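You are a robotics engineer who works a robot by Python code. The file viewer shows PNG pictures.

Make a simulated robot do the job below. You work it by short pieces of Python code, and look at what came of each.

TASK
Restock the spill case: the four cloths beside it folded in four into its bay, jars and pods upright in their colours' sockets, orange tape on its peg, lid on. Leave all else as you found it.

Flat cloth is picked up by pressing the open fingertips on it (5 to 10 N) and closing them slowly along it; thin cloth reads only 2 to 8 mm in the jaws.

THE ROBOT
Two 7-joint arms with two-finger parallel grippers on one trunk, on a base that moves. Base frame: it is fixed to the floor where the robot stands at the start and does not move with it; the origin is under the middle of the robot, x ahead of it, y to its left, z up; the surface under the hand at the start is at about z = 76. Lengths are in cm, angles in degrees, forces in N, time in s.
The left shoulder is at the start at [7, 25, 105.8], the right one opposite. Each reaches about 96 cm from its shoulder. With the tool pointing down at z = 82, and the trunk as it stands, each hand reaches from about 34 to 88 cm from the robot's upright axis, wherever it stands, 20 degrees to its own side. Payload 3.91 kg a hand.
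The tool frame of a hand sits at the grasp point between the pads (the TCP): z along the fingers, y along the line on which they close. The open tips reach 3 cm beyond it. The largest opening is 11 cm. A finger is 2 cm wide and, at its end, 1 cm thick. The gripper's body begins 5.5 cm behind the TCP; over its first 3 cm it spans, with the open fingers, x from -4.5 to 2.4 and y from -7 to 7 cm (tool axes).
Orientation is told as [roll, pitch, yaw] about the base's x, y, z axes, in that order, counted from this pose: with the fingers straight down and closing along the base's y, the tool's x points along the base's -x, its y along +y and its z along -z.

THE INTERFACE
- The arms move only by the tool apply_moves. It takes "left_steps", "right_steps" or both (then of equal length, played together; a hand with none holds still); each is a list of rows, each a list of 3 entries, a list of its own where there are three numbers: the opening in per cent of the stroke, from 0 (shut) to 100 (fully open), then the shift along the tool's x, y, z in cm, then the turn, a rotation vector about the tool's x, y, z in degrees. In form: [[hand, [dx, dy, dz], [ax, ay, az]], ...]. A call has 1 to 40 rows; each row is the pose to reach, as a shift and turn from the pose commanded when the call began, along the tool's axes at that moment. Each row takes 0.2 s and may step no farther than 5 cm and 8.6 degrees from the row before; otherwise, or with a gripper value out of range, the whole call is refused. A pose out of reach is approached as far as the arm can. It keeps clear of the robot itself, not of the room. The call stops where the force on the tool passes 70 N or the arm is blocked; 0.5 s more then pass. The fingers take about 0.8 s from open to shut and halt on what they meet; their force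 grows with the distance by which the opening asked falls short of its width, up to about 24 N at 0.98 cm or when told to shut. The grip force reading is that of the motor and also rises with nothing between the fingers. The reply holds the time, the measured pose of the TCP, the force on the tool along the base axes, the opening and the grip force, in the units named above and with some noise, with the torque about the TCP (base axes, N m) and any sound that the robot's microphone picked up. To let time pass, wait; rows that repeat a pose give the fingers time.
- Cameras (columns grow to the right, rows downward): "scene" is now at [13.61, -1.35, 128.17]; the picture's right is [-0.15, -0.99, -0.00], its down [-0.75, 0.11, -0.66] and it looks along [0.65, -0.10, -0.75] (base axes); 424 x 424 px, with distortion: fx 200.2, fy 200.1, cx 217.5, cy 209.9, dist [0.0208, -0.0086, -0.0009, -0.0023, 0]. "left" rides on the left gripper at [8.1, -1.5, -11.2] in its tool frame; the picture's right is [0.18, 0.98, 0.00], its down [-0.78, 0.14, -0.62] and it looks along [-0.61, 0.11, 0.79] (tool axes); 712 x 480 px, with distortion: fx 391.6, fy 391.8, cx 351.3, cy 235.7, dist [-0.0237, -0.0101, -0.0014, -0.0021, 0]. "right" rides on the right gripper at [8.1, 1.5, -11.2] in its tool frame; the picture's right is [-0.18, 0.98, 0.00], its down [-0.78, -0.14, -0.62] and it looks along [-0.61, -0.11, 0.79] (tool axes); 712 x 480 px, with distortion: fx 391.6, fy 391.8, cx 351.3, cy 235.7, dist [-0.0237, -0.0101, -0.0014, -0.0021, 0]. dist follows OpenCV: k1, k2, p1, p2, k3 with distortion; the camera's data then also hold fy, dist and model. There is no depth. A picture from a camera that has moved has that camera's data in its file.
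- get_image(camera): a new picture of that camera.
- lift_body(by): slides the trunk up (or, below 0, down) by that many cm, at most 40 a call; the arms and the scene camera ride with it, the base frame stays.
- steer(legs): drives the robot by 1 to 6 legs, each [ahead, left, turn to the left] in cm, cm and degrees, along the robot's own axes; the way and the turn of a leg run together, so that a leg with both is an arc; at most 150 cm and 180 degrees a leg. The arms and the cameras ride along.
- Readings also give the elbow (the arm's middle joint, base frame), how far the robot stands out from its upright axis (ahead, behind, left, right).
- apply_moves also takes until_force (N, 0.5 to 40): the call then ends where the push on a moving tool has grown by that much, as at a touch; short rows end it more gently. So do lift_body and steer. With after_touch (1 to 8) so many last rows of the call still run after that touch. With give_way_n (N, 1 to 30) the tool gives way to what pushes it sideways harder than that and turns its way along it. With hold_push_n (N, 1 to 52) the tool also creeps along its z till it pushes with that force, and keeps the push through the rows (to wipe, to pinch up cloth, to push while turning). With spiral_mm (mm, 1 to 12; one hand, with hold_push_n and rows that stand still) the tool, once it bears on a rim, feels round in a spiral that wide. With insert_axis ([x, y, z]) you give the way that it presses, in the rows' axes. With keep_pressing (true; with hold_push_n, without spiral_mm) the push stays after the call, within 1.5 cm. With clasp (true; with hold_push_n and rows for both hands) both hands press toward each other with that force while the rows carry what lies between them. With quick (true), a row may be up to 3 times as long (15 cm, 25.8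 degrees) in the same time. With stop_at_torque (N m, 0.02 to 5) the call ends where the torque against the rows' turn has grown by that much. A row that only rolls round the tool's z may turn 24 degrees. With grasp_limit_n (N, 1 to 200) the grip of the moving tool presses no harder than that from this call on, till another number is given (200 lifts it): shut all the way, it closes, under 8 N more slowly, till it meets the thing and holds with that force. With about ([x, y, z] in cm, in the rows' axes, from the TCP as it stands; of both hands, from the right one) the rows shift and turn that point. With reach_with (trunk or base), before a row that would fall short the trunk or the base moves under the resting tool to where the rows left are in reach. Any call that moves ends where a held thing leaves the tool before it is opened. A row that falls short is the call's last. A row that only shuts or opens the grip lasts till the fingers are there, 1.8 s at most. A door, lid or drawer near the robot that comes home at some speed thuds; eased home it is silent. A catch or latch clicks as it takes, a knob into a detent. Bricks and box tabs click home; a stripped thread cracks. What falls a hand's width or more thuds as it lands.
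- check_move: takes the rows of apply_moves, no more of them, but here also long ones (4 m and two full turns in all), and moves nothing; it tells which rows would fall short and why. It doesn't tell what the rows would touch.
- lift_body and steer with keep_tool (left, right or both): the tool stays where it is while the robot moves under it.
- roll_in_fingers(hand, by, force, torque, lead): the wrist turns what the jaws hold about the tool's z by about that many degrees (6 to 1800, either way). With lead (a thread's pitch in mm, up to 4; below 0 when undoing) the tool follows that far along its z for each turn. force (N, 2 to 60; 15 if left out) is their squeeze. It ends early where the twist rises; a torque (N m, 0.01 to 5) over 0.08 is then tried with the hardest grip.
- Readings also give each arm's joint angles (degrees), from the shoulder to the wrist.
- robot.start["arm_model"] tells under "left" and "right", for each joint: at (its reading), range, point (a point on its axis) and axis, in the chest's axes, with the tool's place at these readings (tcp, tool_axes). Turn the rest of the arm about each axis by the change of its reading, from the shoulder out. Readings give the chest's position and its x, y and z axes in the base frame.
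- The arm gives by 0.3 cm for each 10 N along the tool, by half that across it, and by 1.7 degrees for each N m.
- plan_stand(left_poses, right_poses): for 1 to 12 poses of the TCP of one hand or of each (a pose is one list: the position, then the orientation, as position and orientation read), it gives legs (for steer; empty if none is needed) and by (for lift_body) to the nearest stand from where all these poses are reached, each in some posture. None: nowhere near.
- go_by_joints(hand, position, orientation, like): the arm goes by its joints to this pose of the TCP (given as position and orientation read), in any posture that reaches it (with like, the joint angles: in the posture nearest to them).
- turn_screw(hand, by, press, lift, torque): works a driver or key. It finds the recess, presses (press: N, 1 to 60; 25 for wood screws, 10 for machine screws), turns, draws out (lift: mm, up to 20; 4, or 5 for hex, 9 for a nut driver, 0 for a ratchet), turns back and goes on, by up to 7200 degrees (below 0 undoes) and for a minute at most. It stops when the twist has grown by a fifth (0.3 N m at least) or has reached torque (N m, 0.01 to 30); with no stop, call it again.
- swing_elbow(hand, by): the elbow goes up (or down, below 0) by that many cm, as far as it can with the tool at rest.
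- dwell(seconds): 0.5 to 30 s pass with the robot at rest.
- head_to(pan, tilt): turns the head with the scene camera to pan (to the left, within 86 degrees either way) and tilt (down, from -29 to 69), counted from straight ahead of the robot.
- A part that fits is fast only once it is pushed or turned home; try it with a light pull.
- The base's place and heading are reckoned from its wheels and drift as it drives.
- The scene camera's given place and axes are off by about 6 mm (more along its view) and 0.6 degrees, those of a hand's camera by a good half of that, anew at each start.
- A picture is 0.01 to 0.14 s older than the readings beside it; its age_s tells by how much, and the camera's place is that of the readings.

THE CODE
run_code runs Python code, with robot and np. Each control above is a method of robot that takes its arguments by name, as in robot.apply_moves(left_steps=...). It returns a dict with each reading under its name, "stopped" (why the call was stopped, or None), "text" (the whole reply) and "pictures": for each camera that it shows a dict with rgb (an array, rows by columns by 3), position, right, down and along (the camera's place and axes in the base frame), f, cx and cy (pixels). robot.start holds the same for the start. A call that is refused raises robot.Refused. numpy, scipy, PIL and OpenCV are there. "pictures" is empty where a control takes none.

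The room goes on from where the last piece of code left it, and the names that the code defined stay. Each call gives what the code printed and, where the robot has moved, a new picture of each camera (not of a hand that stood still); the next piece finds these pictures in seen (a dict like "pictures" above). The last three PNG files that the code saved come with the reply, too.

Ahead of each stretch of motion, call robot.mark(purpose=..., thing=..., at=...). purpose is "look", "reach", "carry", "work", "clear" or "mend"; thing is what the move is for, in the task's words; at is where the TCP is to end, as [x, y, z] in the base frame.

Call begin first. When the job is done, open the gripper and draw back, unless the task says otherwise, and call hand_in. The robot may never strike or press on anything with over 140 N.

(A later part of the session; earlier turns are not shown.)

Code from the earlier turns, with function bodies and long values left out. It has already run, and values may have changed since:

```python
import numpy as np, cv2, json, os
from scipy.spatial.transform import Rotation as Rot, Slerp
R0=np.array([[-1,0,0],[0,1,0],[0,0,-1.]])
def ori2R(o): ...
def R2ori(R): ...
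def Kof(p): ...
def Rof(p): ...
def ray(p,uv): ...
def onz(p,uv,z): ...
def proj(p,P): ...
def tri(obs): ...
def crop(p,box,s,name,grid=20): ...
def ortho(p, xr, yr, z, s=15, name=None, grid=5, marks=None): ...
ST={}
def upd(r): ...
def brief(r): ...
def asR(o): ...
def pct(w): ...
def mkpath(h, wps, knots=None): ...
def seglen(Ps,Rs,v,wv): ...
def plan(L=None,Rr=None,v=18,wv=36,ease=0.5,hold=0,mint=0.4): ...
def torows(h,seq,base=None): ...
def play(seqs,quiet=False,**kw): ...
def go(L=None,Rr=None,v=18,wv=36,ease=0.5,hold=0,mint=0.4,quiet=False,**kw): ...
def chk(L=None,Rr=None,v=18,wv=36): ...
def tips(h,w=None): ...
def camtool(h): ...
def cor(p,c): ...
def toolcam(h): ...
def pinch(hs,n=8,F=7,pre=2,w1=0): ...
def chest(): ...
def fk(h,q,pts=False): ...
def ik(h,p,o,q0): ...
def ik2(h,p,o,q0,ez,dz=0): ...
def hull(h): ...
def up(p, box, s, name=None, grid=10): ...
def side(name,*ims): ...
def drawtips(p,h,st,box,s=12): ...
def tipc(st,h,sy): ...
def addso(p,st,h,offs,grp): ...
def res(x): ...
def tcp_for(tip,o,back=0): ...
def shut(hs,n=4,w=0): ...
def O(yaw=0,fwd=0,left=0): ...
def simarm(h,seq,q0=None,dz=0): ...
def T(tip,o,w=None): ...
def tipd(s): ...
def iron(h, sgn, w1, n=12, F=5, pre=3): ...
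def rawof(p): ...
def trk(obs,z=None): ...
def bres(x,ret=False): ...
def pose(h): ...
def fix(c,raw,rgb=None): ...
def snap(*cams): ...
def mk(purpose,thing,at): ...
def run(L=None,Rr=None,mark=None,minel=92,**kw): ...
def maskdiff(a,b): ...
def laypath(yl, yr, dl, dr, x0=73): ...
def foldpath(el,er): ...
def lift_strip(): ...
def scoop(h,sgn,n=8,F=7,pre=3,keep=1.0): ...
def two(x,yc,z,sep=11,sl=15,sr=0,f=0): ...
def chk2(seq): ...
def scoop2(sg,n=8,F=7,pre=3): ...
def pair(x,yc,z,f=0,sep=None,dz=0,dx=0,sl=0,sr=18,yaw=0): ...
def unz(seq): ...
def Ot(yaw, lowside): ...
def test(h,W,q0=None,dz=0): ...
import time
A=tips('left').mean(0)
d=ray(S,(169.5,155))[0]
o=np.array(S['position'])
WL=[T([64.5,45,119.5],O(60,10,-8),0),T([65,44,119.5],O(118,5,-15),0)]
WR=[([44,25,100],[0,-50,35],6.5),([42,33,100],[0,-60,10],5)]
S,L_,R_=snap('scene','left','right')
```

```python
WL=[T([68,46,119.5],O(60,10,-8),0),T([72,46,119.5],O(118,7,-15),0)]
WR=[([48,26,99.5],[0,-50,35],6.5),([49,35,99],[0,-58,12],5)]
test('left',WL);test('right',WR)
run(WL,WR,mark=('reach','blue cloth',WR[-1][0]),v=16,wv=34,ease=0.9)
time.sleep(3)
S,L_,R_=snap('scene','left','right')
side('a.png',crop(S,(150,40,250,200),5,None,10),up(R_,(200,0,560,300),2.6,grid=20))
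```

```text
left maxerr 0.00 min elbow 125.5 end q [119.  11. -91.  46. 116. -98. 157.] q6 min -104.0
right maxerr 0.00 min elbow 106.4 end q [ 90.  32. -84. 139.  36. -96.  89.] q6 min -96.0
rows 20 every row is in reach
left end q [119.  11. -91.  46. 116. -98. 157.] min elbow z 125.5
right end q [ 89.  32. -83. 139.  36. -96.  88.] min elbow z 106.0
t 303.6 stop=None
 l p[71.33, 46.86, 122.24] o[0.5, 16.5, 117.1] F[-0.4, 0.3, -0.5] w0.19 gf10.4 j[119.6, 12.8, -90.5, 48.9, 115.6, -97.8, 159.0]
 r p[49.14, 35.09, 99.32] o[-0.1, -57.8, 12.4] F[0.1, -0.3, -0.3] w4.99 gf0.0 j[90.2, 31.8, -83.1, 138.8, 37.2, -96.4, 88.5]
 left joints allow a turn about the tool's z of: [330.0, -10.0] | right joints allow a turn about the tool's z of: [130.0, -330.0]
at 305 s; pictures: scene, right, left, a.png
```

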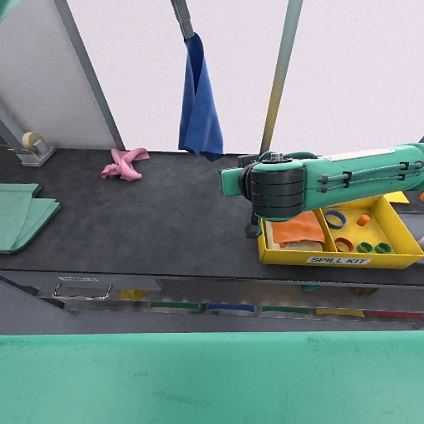

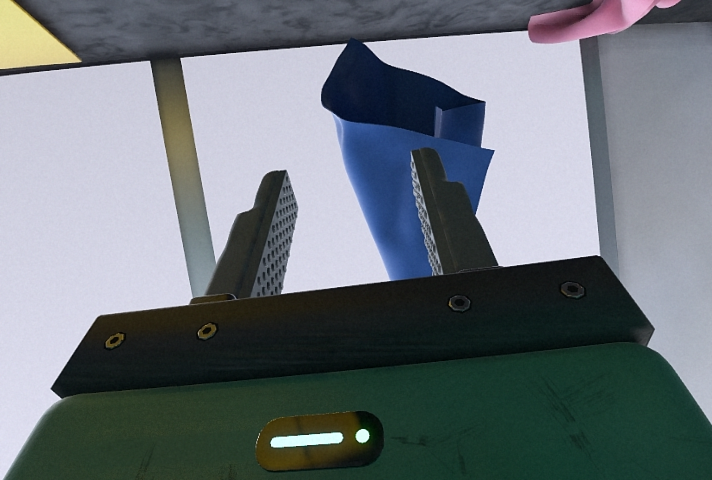

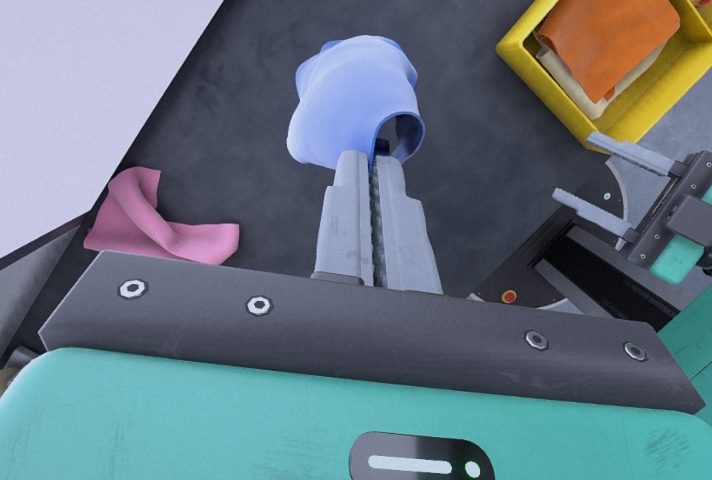

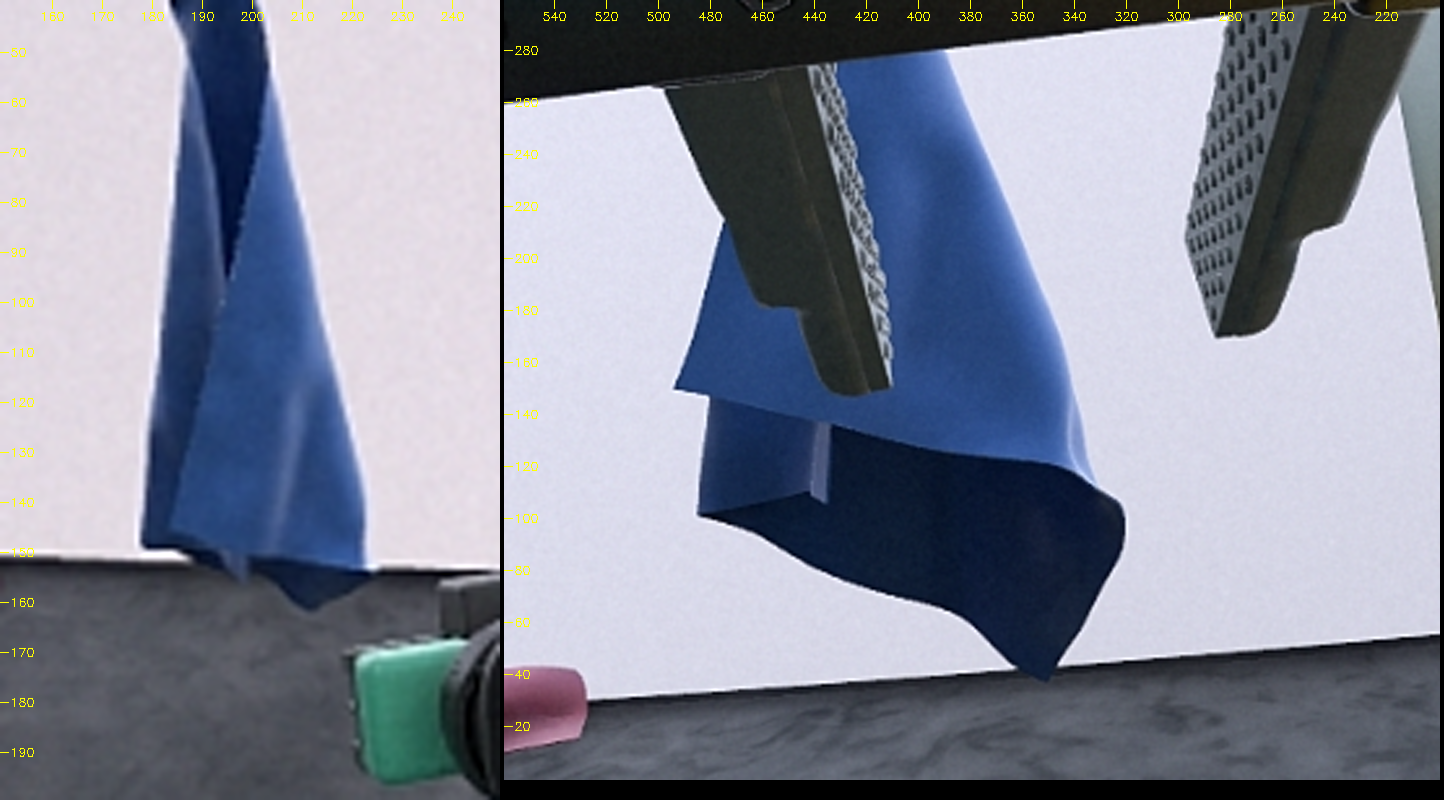

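```python
time.sleep(2)
S,L_,R_=snap('scene','left','right')
side('a.png',crop(S,(165,100,235,170),11,None,10),up(R_,(310,30,510,230),4,grid=20))
A=tips('left').mean(0);print(A)
B=tri([(S,(183.7,145)),(R_,(493.5,149.5))]);print(B,np.linalg.norm(B[0]-A))
print('D',tri([(S,(198.5,155.5)),(R_,(435,106))]))
print('Dfold',tri([(S,(177.7,149)),(R_,(485,101.5))]))
print('C',tri([(S,(212,161.5)),(R_,(350,37))]))
print('edge',tri([(S,(204,149.5)),(R_,(410,130))]),tri([(S,(222,152)),(R_,(340,120))]))
```

```text
[ 71.99  46.06 119.54]
(array([66.05, 49.61, 95.79]), [0.12980323927002135, 0.12980323927002468]) 24.734588142158387
D (array([67.13, 45.53, 91.46]), [0.05147631025917778, 0.051476310259172015])
Dfold (array([72.49, 52.81, 90.38]), [0.0191087785599847, 0.019108778560019354])
C (array([79.32, 41.44, 80.24]), [0.017352265834804266, 0.017352265834776483])
edge (array([68.39, 43.64, 92.9 ]), [0.09118559752796371, 0.0911855975279283]) (array([69.65, 37.88, 91.11]), [0.08722672001495597, 0.08722672001494382])
at 305 s; pictures: a.png
```

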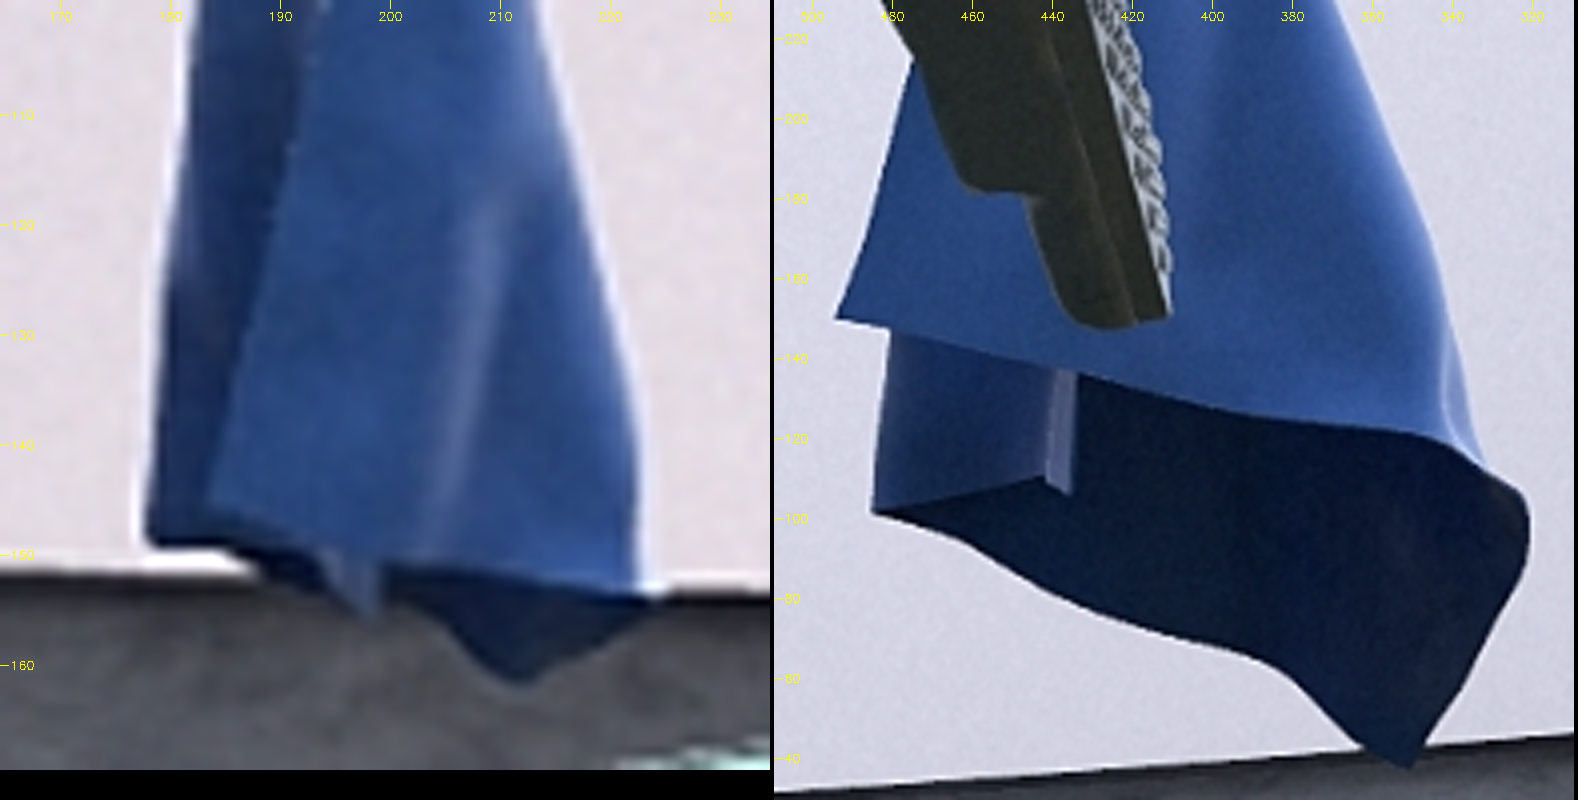

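```python
B0=B[0];rel=B0-A
def Rz(a): return Rot.from_euler('z',a,degrees=True).as_matrix()
for Ax,Ay in ((72,54),(76,52),(76,57),(72,60)):
  for yaw in (150,):
    oL=Rz(yaw-118)@O(118,7,-15)
    print((Ax,Ay),yaw);test('left',[T([Ax,Ay,119.5],oL,0)])
    Bn=np.array([Ax,Ay,119.5])+Rz(yaw-118)@rel
    for hd,pit in ((-15,-60),(-25,-60),(-25,-45)):
        oR=[0,pit,hd];print('   ',hd,pit,end=' ')
        test('right',[(tcp_for(Bn,oR,6),oR,5),(tcp_for(Bn,oR,-2.4),oR,5)])
```

```text
(72, 54) 150
left maxerr 0.00 min elbow 125.5 end q [ 143.   10. -145.   58.  156.  -77.  172.] q6 min -98.0
    -15 -60 right maxerr 0.00 min elbow 106.0 end q [  90.   -6.  -91.   84.   31. -102.   98.] q6 min -113.0
    -25 -60 right maxerr 0.00 min elbow 106.4 end q [  95.  -10.  -96.   78.   39. -106.  106.] q6 min -115.0
    -25 -45 right maxerr 0.00 min elbow 106.1 end q [  90.   -9.  -84.   75.   44. -107.   99.] q6 min -115.0
(76, 52) 150
left maxerr 0.00 min elbow 125.5 end q [ 134.    6. -138.   43.  150.  -84.  172.] q6 min -98.0
    -15 -60 right maxerr 0.00 min elbow 105.8 end q [ 90.  -3. -90.  81.  30. -97.  95.] q6 min -108.0
    -25 -60 right maxerr 0.00 min elbow 105.9 end q [  90.   -8.  -90.   74.   31. -104.   99.] q6 min -114.0
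    -25 -45 right maxerr 0.00 min elbow 106.2 end q [  90.   -7.  -84.   70.   43. -102.   95.] q6 min -111.0
(76, 57) 150
left maxerr 0.00 min elbow 125.5 end q [ 132.   13. -130.   46.  140.  -86.  172.] q6 min -98.0
    -15 -60 right maxerr 0.00 min elbow 106.0 end q [ 90. -11. -91.  72.  30. -96.  94.] q6 min -108.0
    -25 -60 right maxerr 0.00 min elbow 106.0 end q [  90.  -16.  -91.   64.   31. -102.   98.] q6 min -112.0
    -25 -45 right maxerr 0.00 min elbow 106.4 end q [  90.  -15.  -84.   60.   42. -101.   94.] q6 min -109.0
(72, 60) 150
left maxerr 0.00 min elbow 125.5 end q [ 141.   18. -138.   59.  146.  -80.  172.] q6 min -98.0
    -15 -60 right maxerr 0.00 min elbow 106.1 end q [  90.  -15.  -91.   73.   31. -100.   97.] q6 min -111.0
    -25 -60 right maxerr 0.32 min elbow 105.7 end q [  89.  -19.  -90.   65.   31. -107.  100.] q6 min -115.0
    -25 -45 right maxerr 0.00 min elbow 106.4 end q [  90.  -18.  -84.   62.   43. -104.   97.] q6 min -112.0
at 305 s; pictures: none, as the robot has not moved
```

```python
oL=Rz(28)@O(118,7,-15);An=np.array([76,54,119.5])
Bn=An+Rz(28)@rel;print(Bn)
oR=[0,-58,-17]
WL=[T(An,oL,0)];WR=[(tcp_for(Bn,oR,7),oR,5)]
run(WL,WR,mark=('reach','blue cloth',WR[-1][0]),v=12,wv=25,ease=1.0)
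time.sleep(3)
S,L_,R_=snap('scene','left','right')
side('a.png',crop(S,(130,40,230,200),5,None,10),up(R_,(200,0,560,300),2.6,grid=20))
```

```text
[69.09 54.35 95.75]
rows 10 every row is in reach
left end q [ 129.   12. -120.   43.  133.  -89.  172.] min elbow z 125.5
right end q [  93.  -11.  -86.   83.   35. -110.   98.] min elbow z 106.3
t 309.2 stop=None
 l p[75.07, 54.53, 122.18] o[1.0, 16.5, 144.9] F[-0.3, 0.6, -0.4] w0.19 gf10.4 j[129.7, 13.6, -120.1, 46.4, 133.1, -87.6, 172.8]
 r p[61.22, 56.75, 101.35] o[0.0, -58.3, -17.0] F[-0.1, 0.0, -0.5] w4.99 gf0.1 j[98.3, -10.3, -90.4, 83.5, 41.7, -106.8, 101.9]
 left joints allow a turn about the tool's z of: [350.0, 0.0] | right joints allow a turn about the tool's z of: [80.0, -290.0]
at 311 s; pictures: scene, right, left, a.png
```

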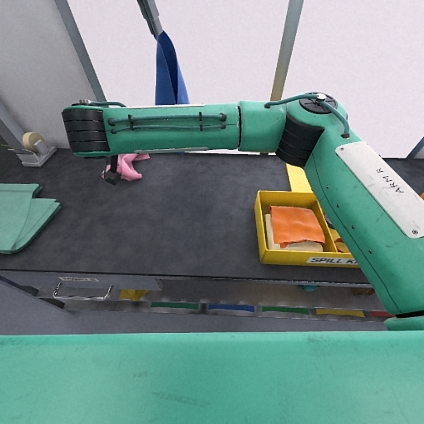

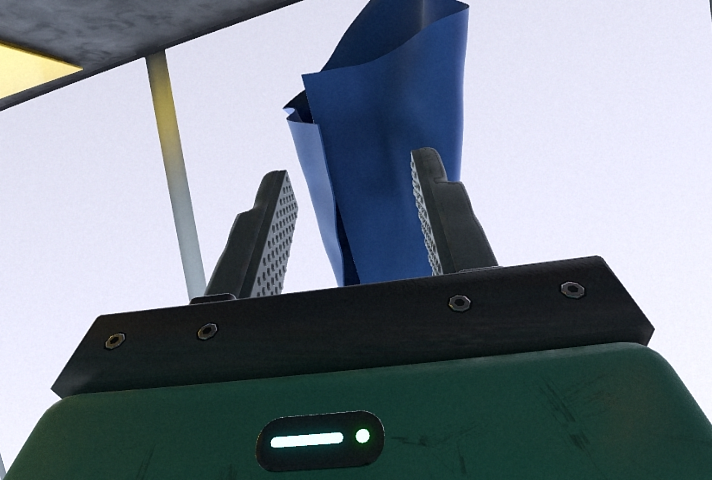

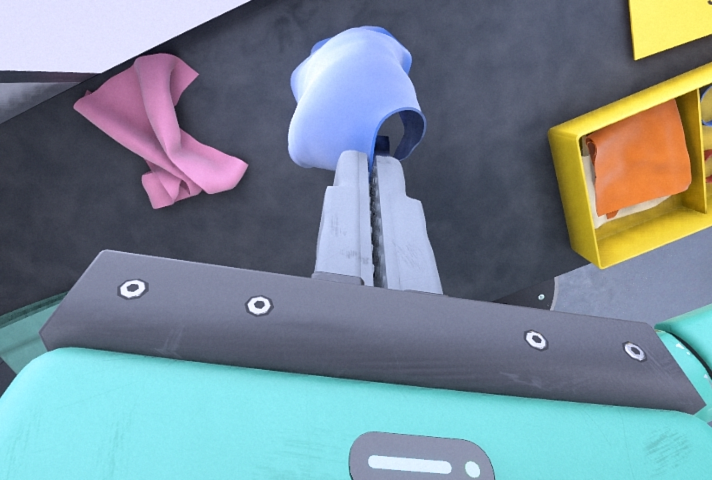

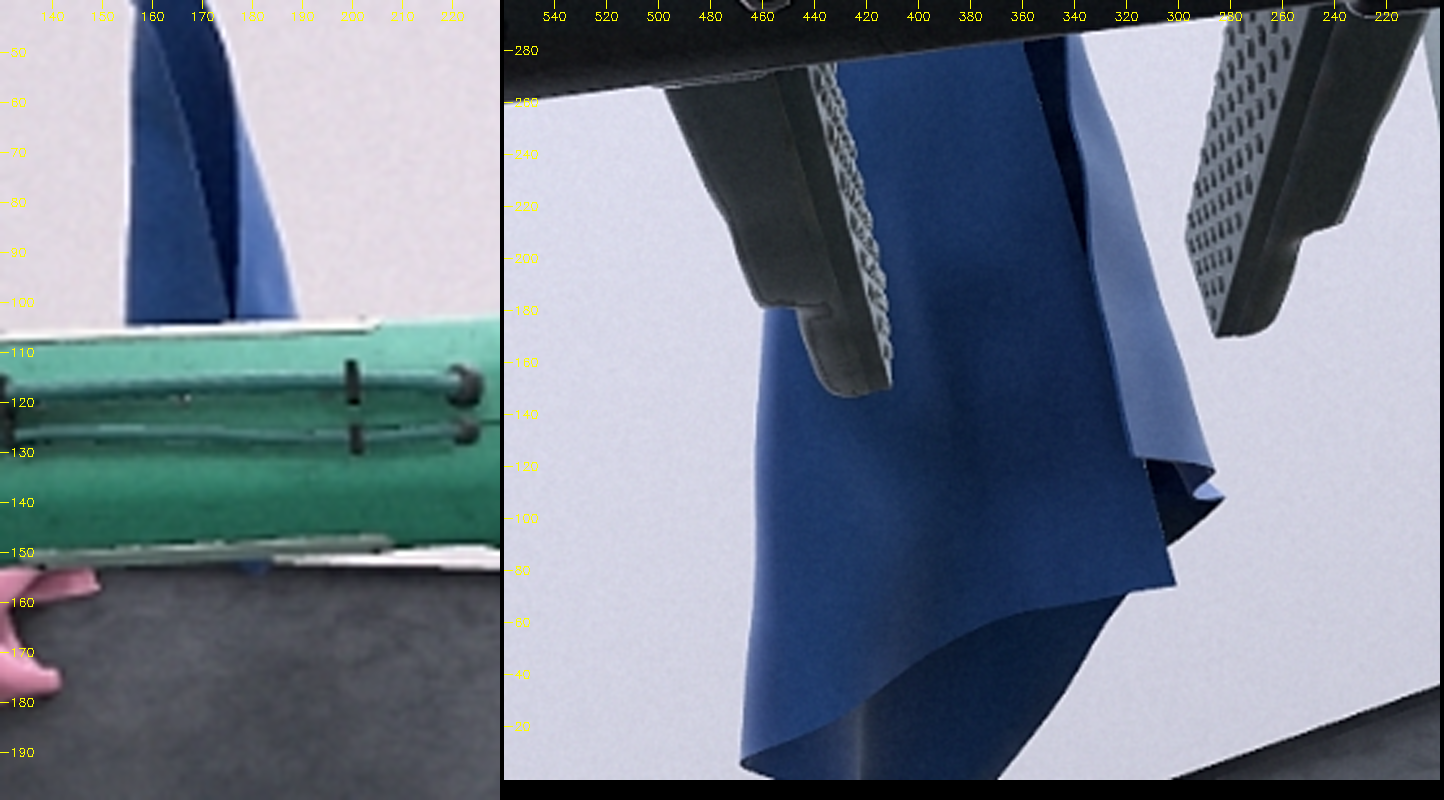

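```python
time.sleep(2)
S,L_,R_=snap('scene','left','right')
A=tips('left').mean(0);print(A)
old={'B':[66.05,49.61,95.79],'D':[67.13,45.53,91.46],'Df':[72.49,52.81,90.38],'C':[79.32,41.44,80.24],'e1':[68.39,43.64,92.9],'e2':[69.65,37.88,91.11]}
A0=np.array([71.99,46.06,119.54])
for k,v in old.items():
    X=A+Rz(28)@(np.array(v)-A0);print(k,X,proj(R_,X))
side('a.png',up(R_,(240,0,500,290),3,grid=20),up(L_,(270,10,450,190),4.5,grid=20))
for uv in [(317,123.5),(301,74)]:
    d=ray(R_,uv)[0];o=np.array(R_['position'])
    for s in range(14,26,2):
        X=o+d*s;print(uv,s,X,np.linalg.norm(X-A).round(1))
```

```text
[ 76.03  53.97 119.48]
B [69.12 54.32 95.73] [351.27 116.94]
D [71.99 51.22 91.4 ] [314.66  65.92]
Df [73.3  60.16 90.32] [454.37  14.09]
C [84.67 53.33 80.18] [380.64 -29.92]
e1 [73.99 50.14 92.84] [317.38  97.68]
e2 [77.8  45.65 91.05] [287.66  96.73]
(317, 123.5) 14 [60.39 56.32 97.55] 27.0
(317, 123.5) 16 [62.17 55.47 97.16] 26.3
(317, 123.5) 18 [63.94 54.62 96.78] 25.7
(317, 123.5) 20 [65.71 53.78 96.39] 25.3
(317, 123.5) 22 [67.48 52.93 96.01] 25.0
(317, 123.5) 24 [69.25 52.08 95.62] 24.9
(301, 74) 14 [59.91 56.24 95.97] 28.6
(301, 74) 16 [61.61 55.39 95.36] 28.1
(301, 74) 18 [63.31 54.53 94.76] 27.8
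(301, 74) 20 [65.01 53.67 94.15] 27.6
(301, 74) 22 [66.71 52.81 93.54] 27.6
(301, 74) 24 [68.41 51.95 92.93] 27.7
at 311 s; pictures: a.png
```

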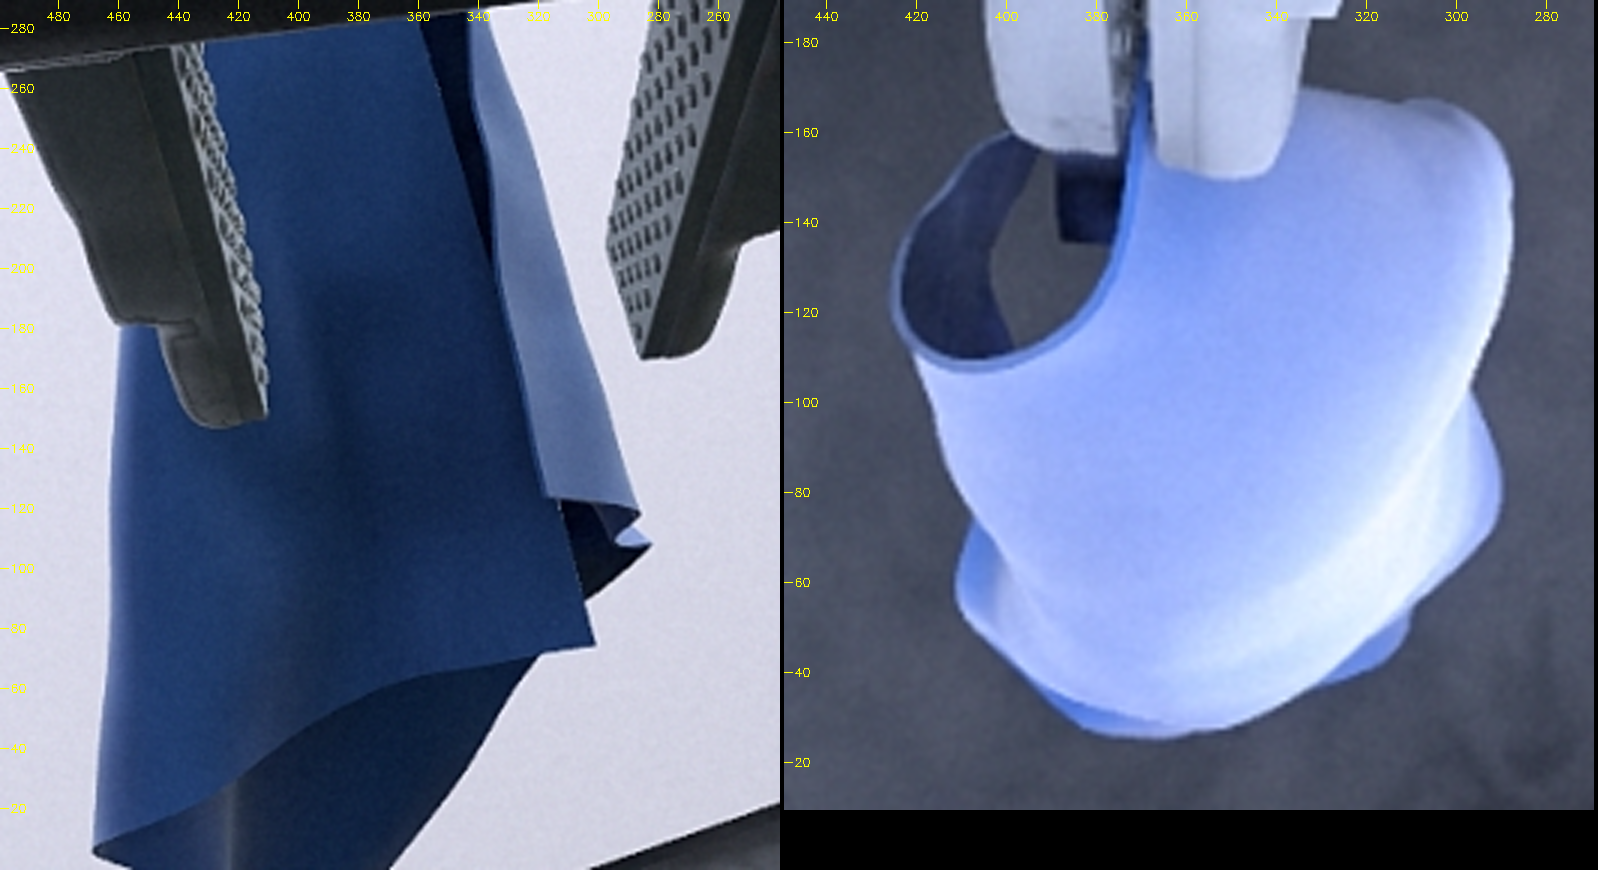

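```python
print('D',tri([(L_,(388.5,136)),(R_,(301,74))]))
R1=R_
d=ray(R_,(317,123.5))[0];Bn=np.array(R_['position'])+d*24
oR=asR([0,-58,-20])
tip=Bn-0.9*oR[:,0]
WR=[(tcp_for(tip,oR,2.5),oR,4.6)]
run(None,WR,mark=('reach','blue cloth',tcp_for(tip,oR,-2.3)),v=8)
R_,L_=snap('right','left')
up(R_,(240,60,500,290),4,'a.png',grid=20);print(proj(R_,Bn))
```

```text
D (array([71.86, 50.34, 91.69]), [0.11227895084545979, 0.11227895084545969])
rows 5 every row is in reach
right end q [  96.   -7.  -92.   81.   40. -103.  101.] min elbow z 110.5
t 312.4 stop=None
 l p[75.07, 54.56, 122.18] o[1.0, 16.5, 144.9] F[-0.5, 0.4, -0.4] w0.19 gf10.0 j[129.7, 13.6, -120.1, 46.5, 133.1, -87.6, 172.8]
 r p[65.48, 53.46, 99.46] o[0.1, -57.9, -20.4] F[-0.3, 0.1, -0.3] w4.67 gf0.0 j[96.2, -7.0, -91.6, 80.7, 39.8, -104.1, 100.8]
 right joints allow a turn about the tool's z of: [110.0, -290.0]
[349.74 138.31]
at 312 s; pictures: scene, right, a.png
```

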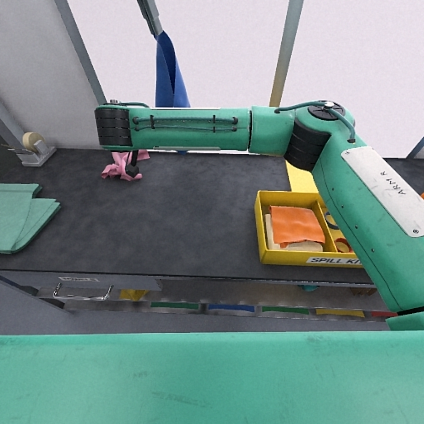

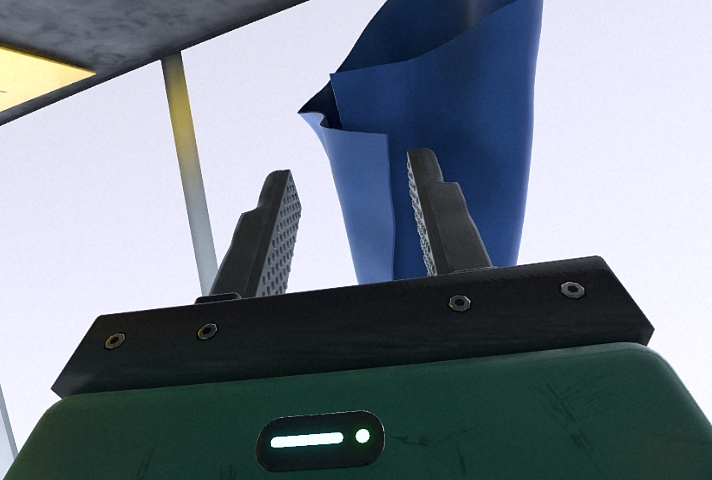

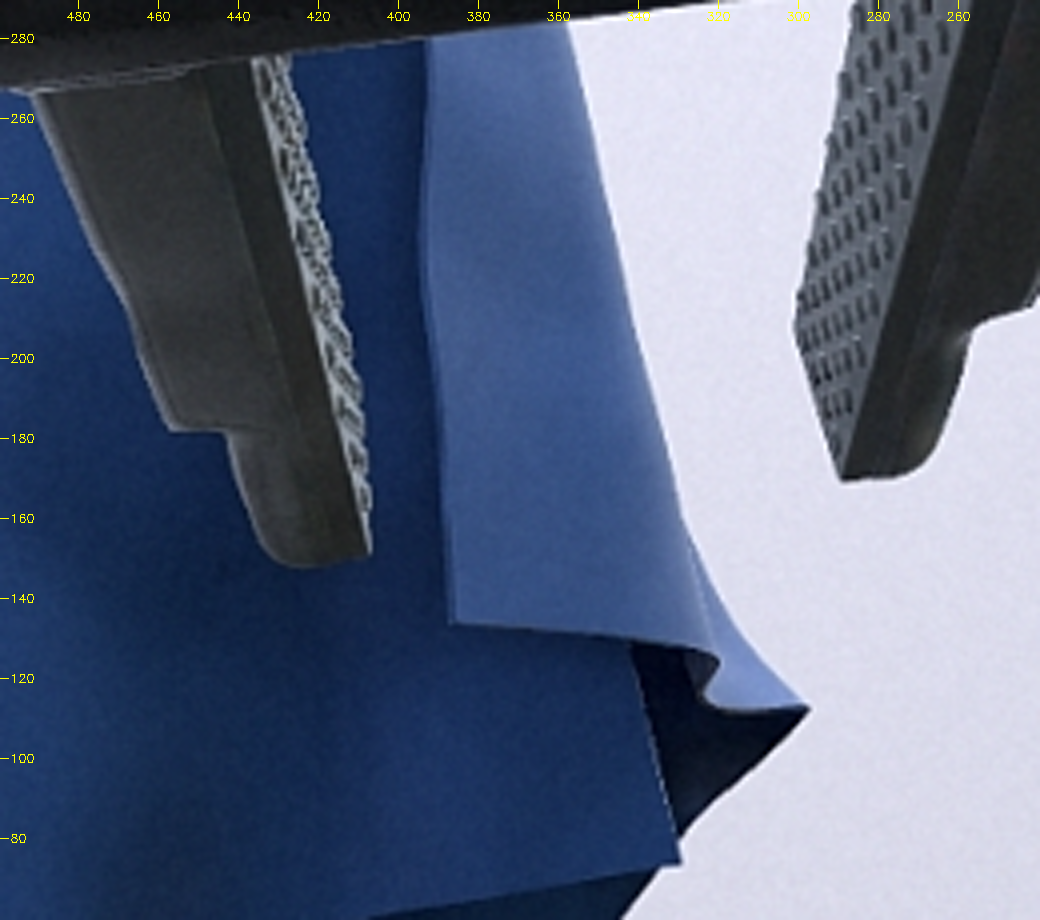

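```python
R2=R_
time.sleep(2.5)
R_,L_=snap('right','left')
up(R_,(240,60,500,290),4,'a.png',grid=20)
print(tri([(R1,(317,123.5)),(R2,(387,133.5))]),tri([(R1,(301,74)),(R2,(329.5,74))]),tri([(R1,(282.5,108)),(R2,(297,112))]))
```

```text
(array([57.  , 58.05, 98.02]), [0.28026766042414386, 0.28026766042412393]) (array([69.37, 51.47, 92.56]), [0.02716732600914627, 0.027167326009132197]) (array([59.21, 55.71, 96.86]), [0.21428699747657826, 0.21428699747656832])
at 312 s; pictures: a.png
```

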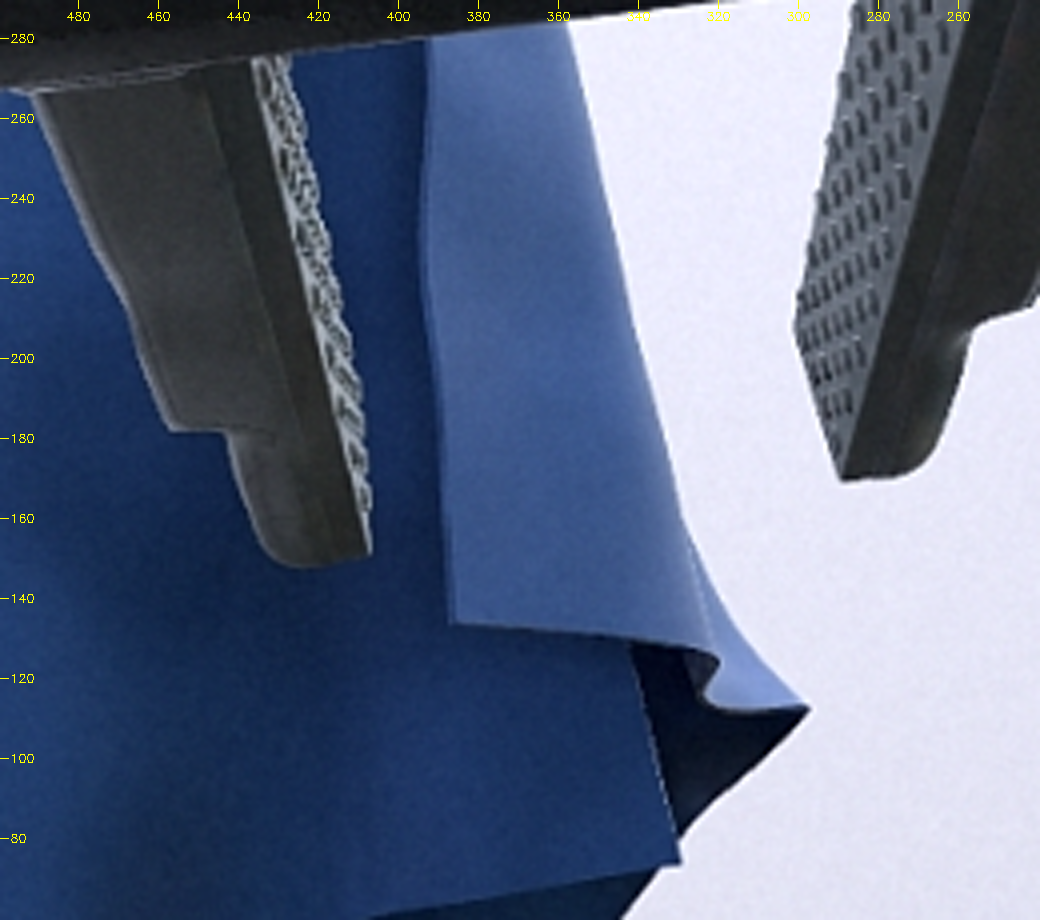

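```python
upd(robot.dwell(seconds=2))
R_,L_=snap('right','left')
up(R_,(240,60,500,290),4,'a.png',grid=20);print(proj(R_,A+Rz(28)@(np.array(old['B'])-A0)))
```

```text
[394.96 129.73]
at 315 s; pictures: scene, a.png
```

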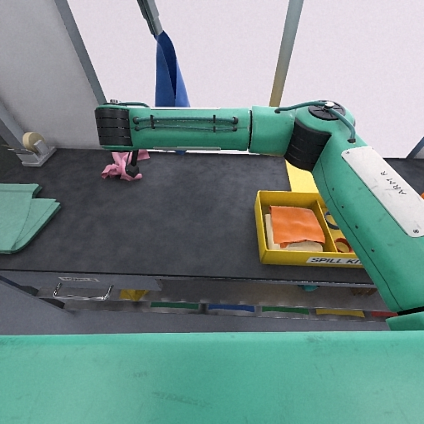

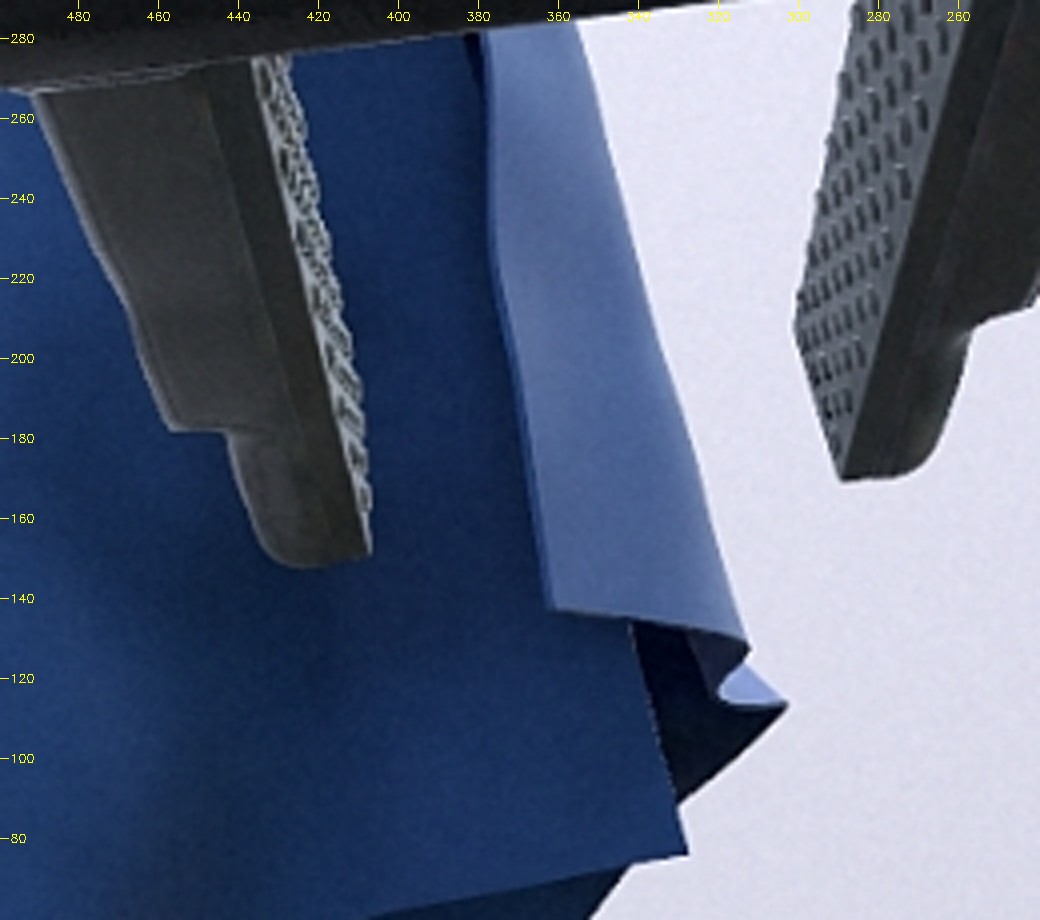

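```python
R3=R_
Bn=np.array([69.15,52.9,95.7])
tip=Bn-0.9*oR[:,0]
WR=[(tcp_for(tip,oR,-2.2),oR,4.8)]
run(None,WR,mark=('reach','blue cloth',WR[-1][0]),v=6)
R_,L_=snap('right','left')
up(R_,(240,60,500,290),4,'a.png',grid=20);print(proj(R_,Bn),proj(R_,tips('right')))
```

```text
rows 5 every row is in reach
right end q [ 94.  -7. -94.  75.  38. -98.  99.] min elbow z 108.8
t 316.8 stop=None
 l p[75.07, 54.54, 122.18] o[1.0, 16.5, 144.9] F[-0.5, 0.4, -0.6] w0.19 gf10.3 j[129.7, 13.6, -120.0, 46.4, 133.1, -87.7, 172.8]
 r p[69.16, 53.0, 97.14] o[-0.1, -57.9, -19.8] F[0.0, 0.1, -0.3] w4.67 gf0.1 j[94.7, -7.0, -93.8, 75.3, 38.5, -98.1, 98.8]
 right joints allow a turn about the tool's z of: [110.0, -280.0]
[346.19 189.15] [[303.53 207.97]
 [291.77 168.05]
 [408.78 192.71]
 [404.67 150.45]]
at 317 s; pictures: scene, right, a.png
```

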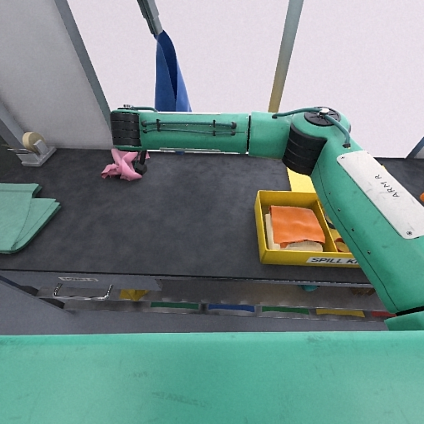

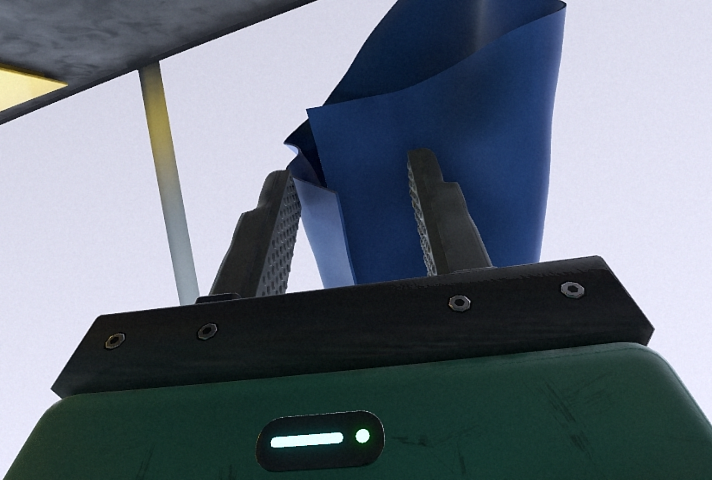

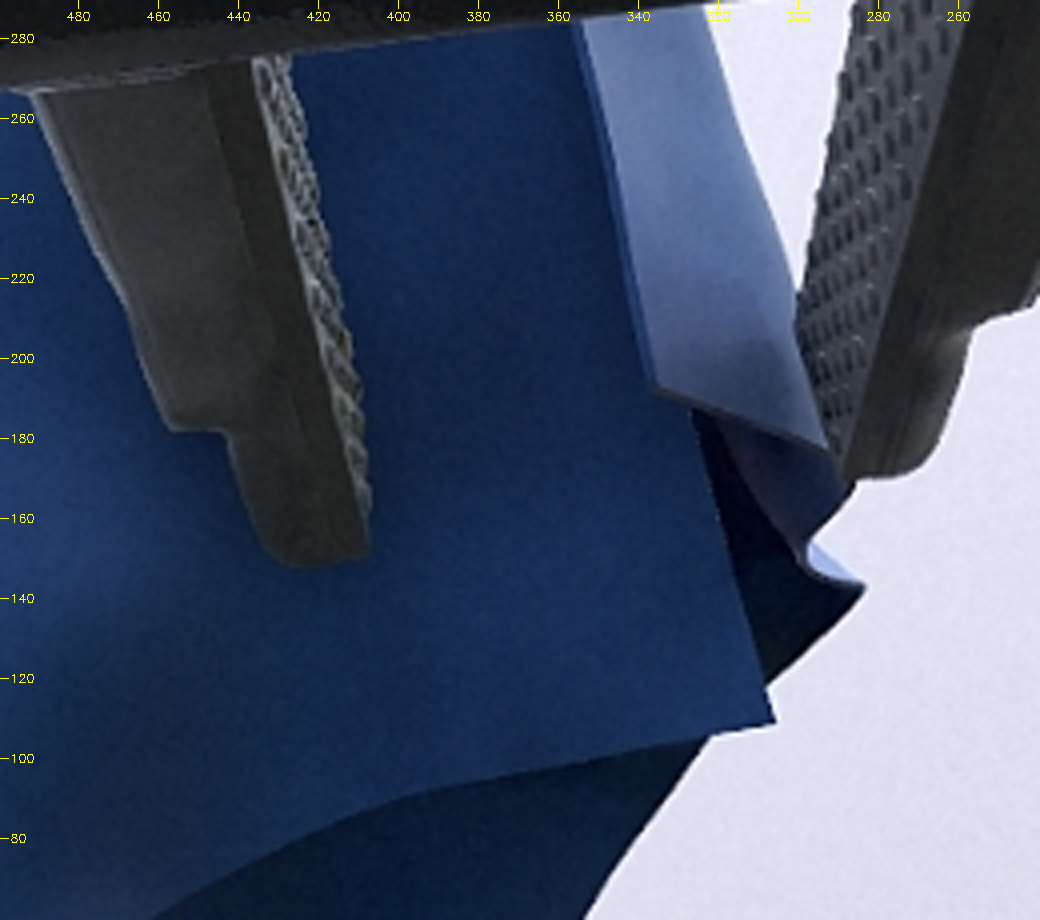

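```python
p,R=pose('right')
mk('reach','blue cloth',p)
go(None,[(p-0.6*R[:,1]+0.3*R[:,2],R,0)],v=1,ease=0.2,hold=2)
R_,L_=snap('right','left')
up(R_,(240,60,500,290),4,'a.png',grid=20);print(ST['right_grip_width'],ST['right_grip_force'])
```

```text
t 318.8 stop=None
 l p[75.07, 54.54, 122.18] o[1.0, 16.5, 144.9] F[-0.3, 0.5, -0.5] w0.19 gf10.3 j[129.7, 13.6, -120.0, 46.4, 133.1, -87.7, 172.8]
 r p[69.2, 52.31, 96.99] o[0.5, -57.9, -20.2] F[0.2, 0.1, -0.3] w0.19 gf24.0 j[94.5, -5.9, -93.8, 76.6, 38.1, -98.1, 99.2]
 right joints allow a turn about the tool's z of: [110.0, -280.0]
0.19 24.0
at 319 s; pictures: scene, right, a.png
```

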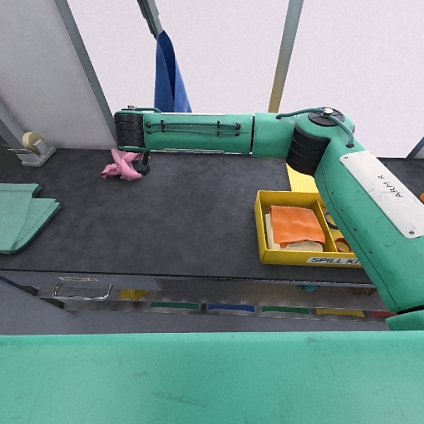

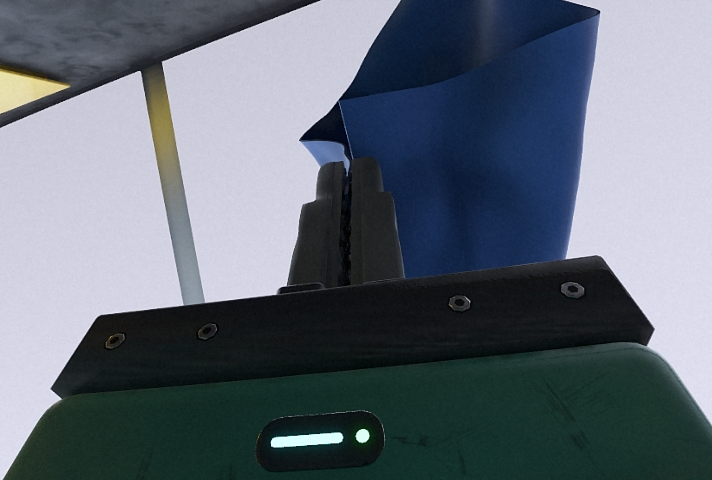

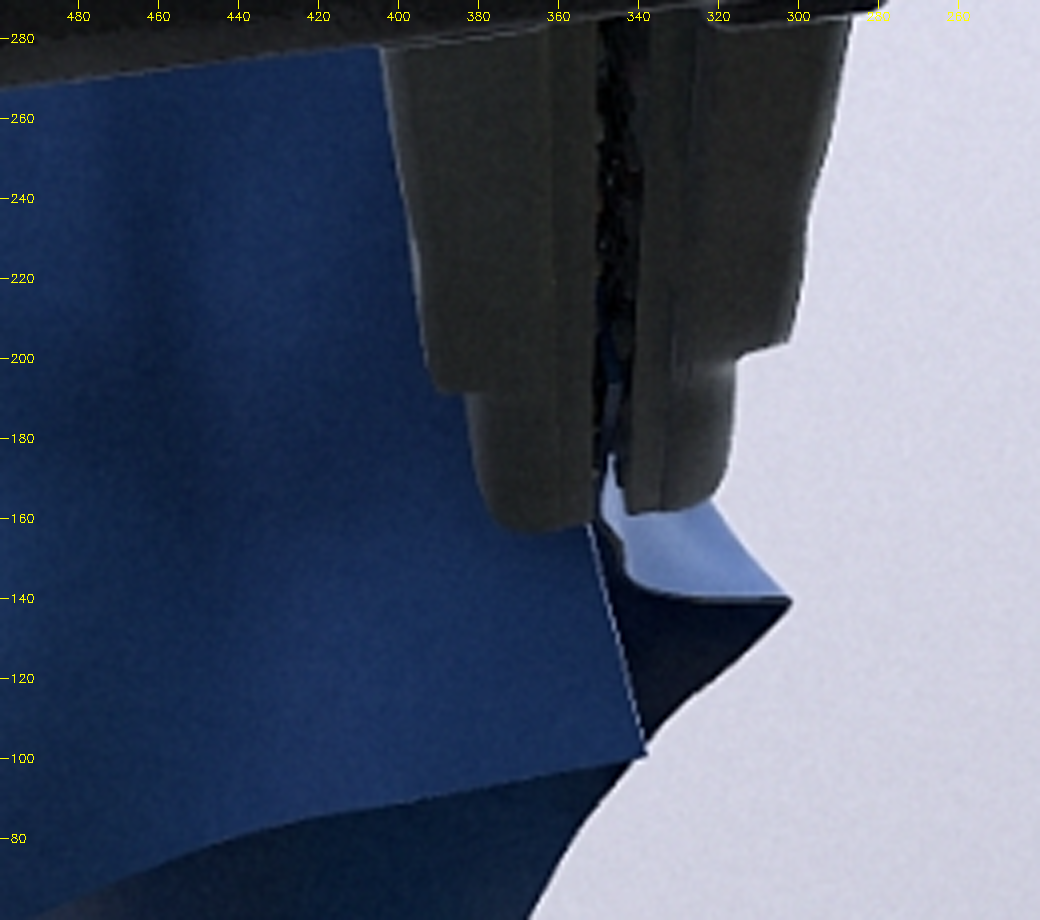

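```python
Y0=61.5
WL=[T([77,57,117],O(95,6,-10),0),T([76,60,112],O(45,5,0),0),T([74,Y0,108],O(0,4,8),0)]
WR=[T([63,54,98],asR([0,-48,-12]),0),T([54,58,103],asR([0,-30,-5]),0),T([47,Y0,108],O(0,5,8),0)]
s=plan(WL,WR,14,36);print(tipd(s).round(1))
for h in s:
    o=simarm(h,s[h]);print(h,[x[0].round() for x in o[::6]],o[-1][1],max(x[2] for x in o))
r=chk(WL,WR,14)
```

```text
[24.9 24.8 24.6 24.5 24.3 24.1 24.  23.8 23.7 23.6 23.4 23.4 23.4 23.5 23.7 24.1 24.5 25.  25.5 26.  26.5 26.9 27. ]
left [array([ 128.,   12., -120.,   43.,  133.,  -89.,  170.]), array([ 123.,   11., -116.,   33.,  130.,  -97.,  125.]), array([ 122.,   13., -115.,   39.,  123.,  -98.,   85.]), array([ 121.,   17., -115.,   51.,  116.,  -97.,   48.])] [ 40.64  76.81 125.14] 7.280896430443987e-14
right [array([ 94.,  -6., -94.,  77.,  38., -98.,  99.]), array([  95.,   -4.,  -88.,   86.,   46., -102.,   97.]), array([  97.,   -7.,  -77.,   88.,   60., -108.,   94.]), array([  96.,  -11.,  -64.,   83.,   76., -112.,   91.])] [ 45.2   26.5  110.89] 7.944109290391274e-14
rows 23 every row is in reach
at 321 s; pictures: scene
```

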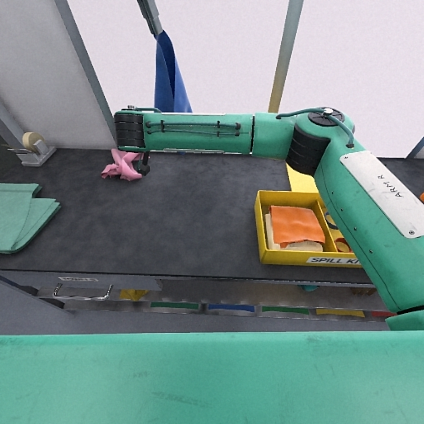

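```python
run(WL,WR,mark=('work','blue cloth',WR[-1][0]),v=14,ease=0.9)
S,L_,R_=snap('scene','left','right')
print(tips('left').mean(0),tips('right').mean(0))
side('a.png',up(L_,(200,0,560,260),2.2,grid=20),up(R_,(180,0,540,260),2.2,grid=20))
```

```text
rows 23 every row is in reach
left end q [ 121.   19. -115.   56.  113.  -96.   32.] min elbow z 125.1
right end q [  95.  -14.  -58.   79.   84. -113.   91.] min elbow z 108.9
t 326.4 stop=None
 l p[73.42, 61.13, 110.78] o[7.8, -4.2, 0.2] F[-0.3, -0.3, -0.4] w0.19 gf10.7 j[121.4, 20.6, -113.9, 59.2, 111.7, -96.2, 33.8]
 r p[46.94, 61.21, 111.14] o[7.5, -4.8, -0.2] F[0.5, 0.2, -0.6] w0.19 gf24.1 j[108.3, -8.7, -73.2, 78.4, 100.3, -99.1, 90.5]
 left joints allow a turn about the tool's z of: [200.0, -140.0] | right joints allow a turn about the tool's z of: [70.0, -230.0]
[ 73.93  61.51 107.99] [ 47.02  61.61 107.93]
at 327 s; pictures: scene, right, left, a.png
```

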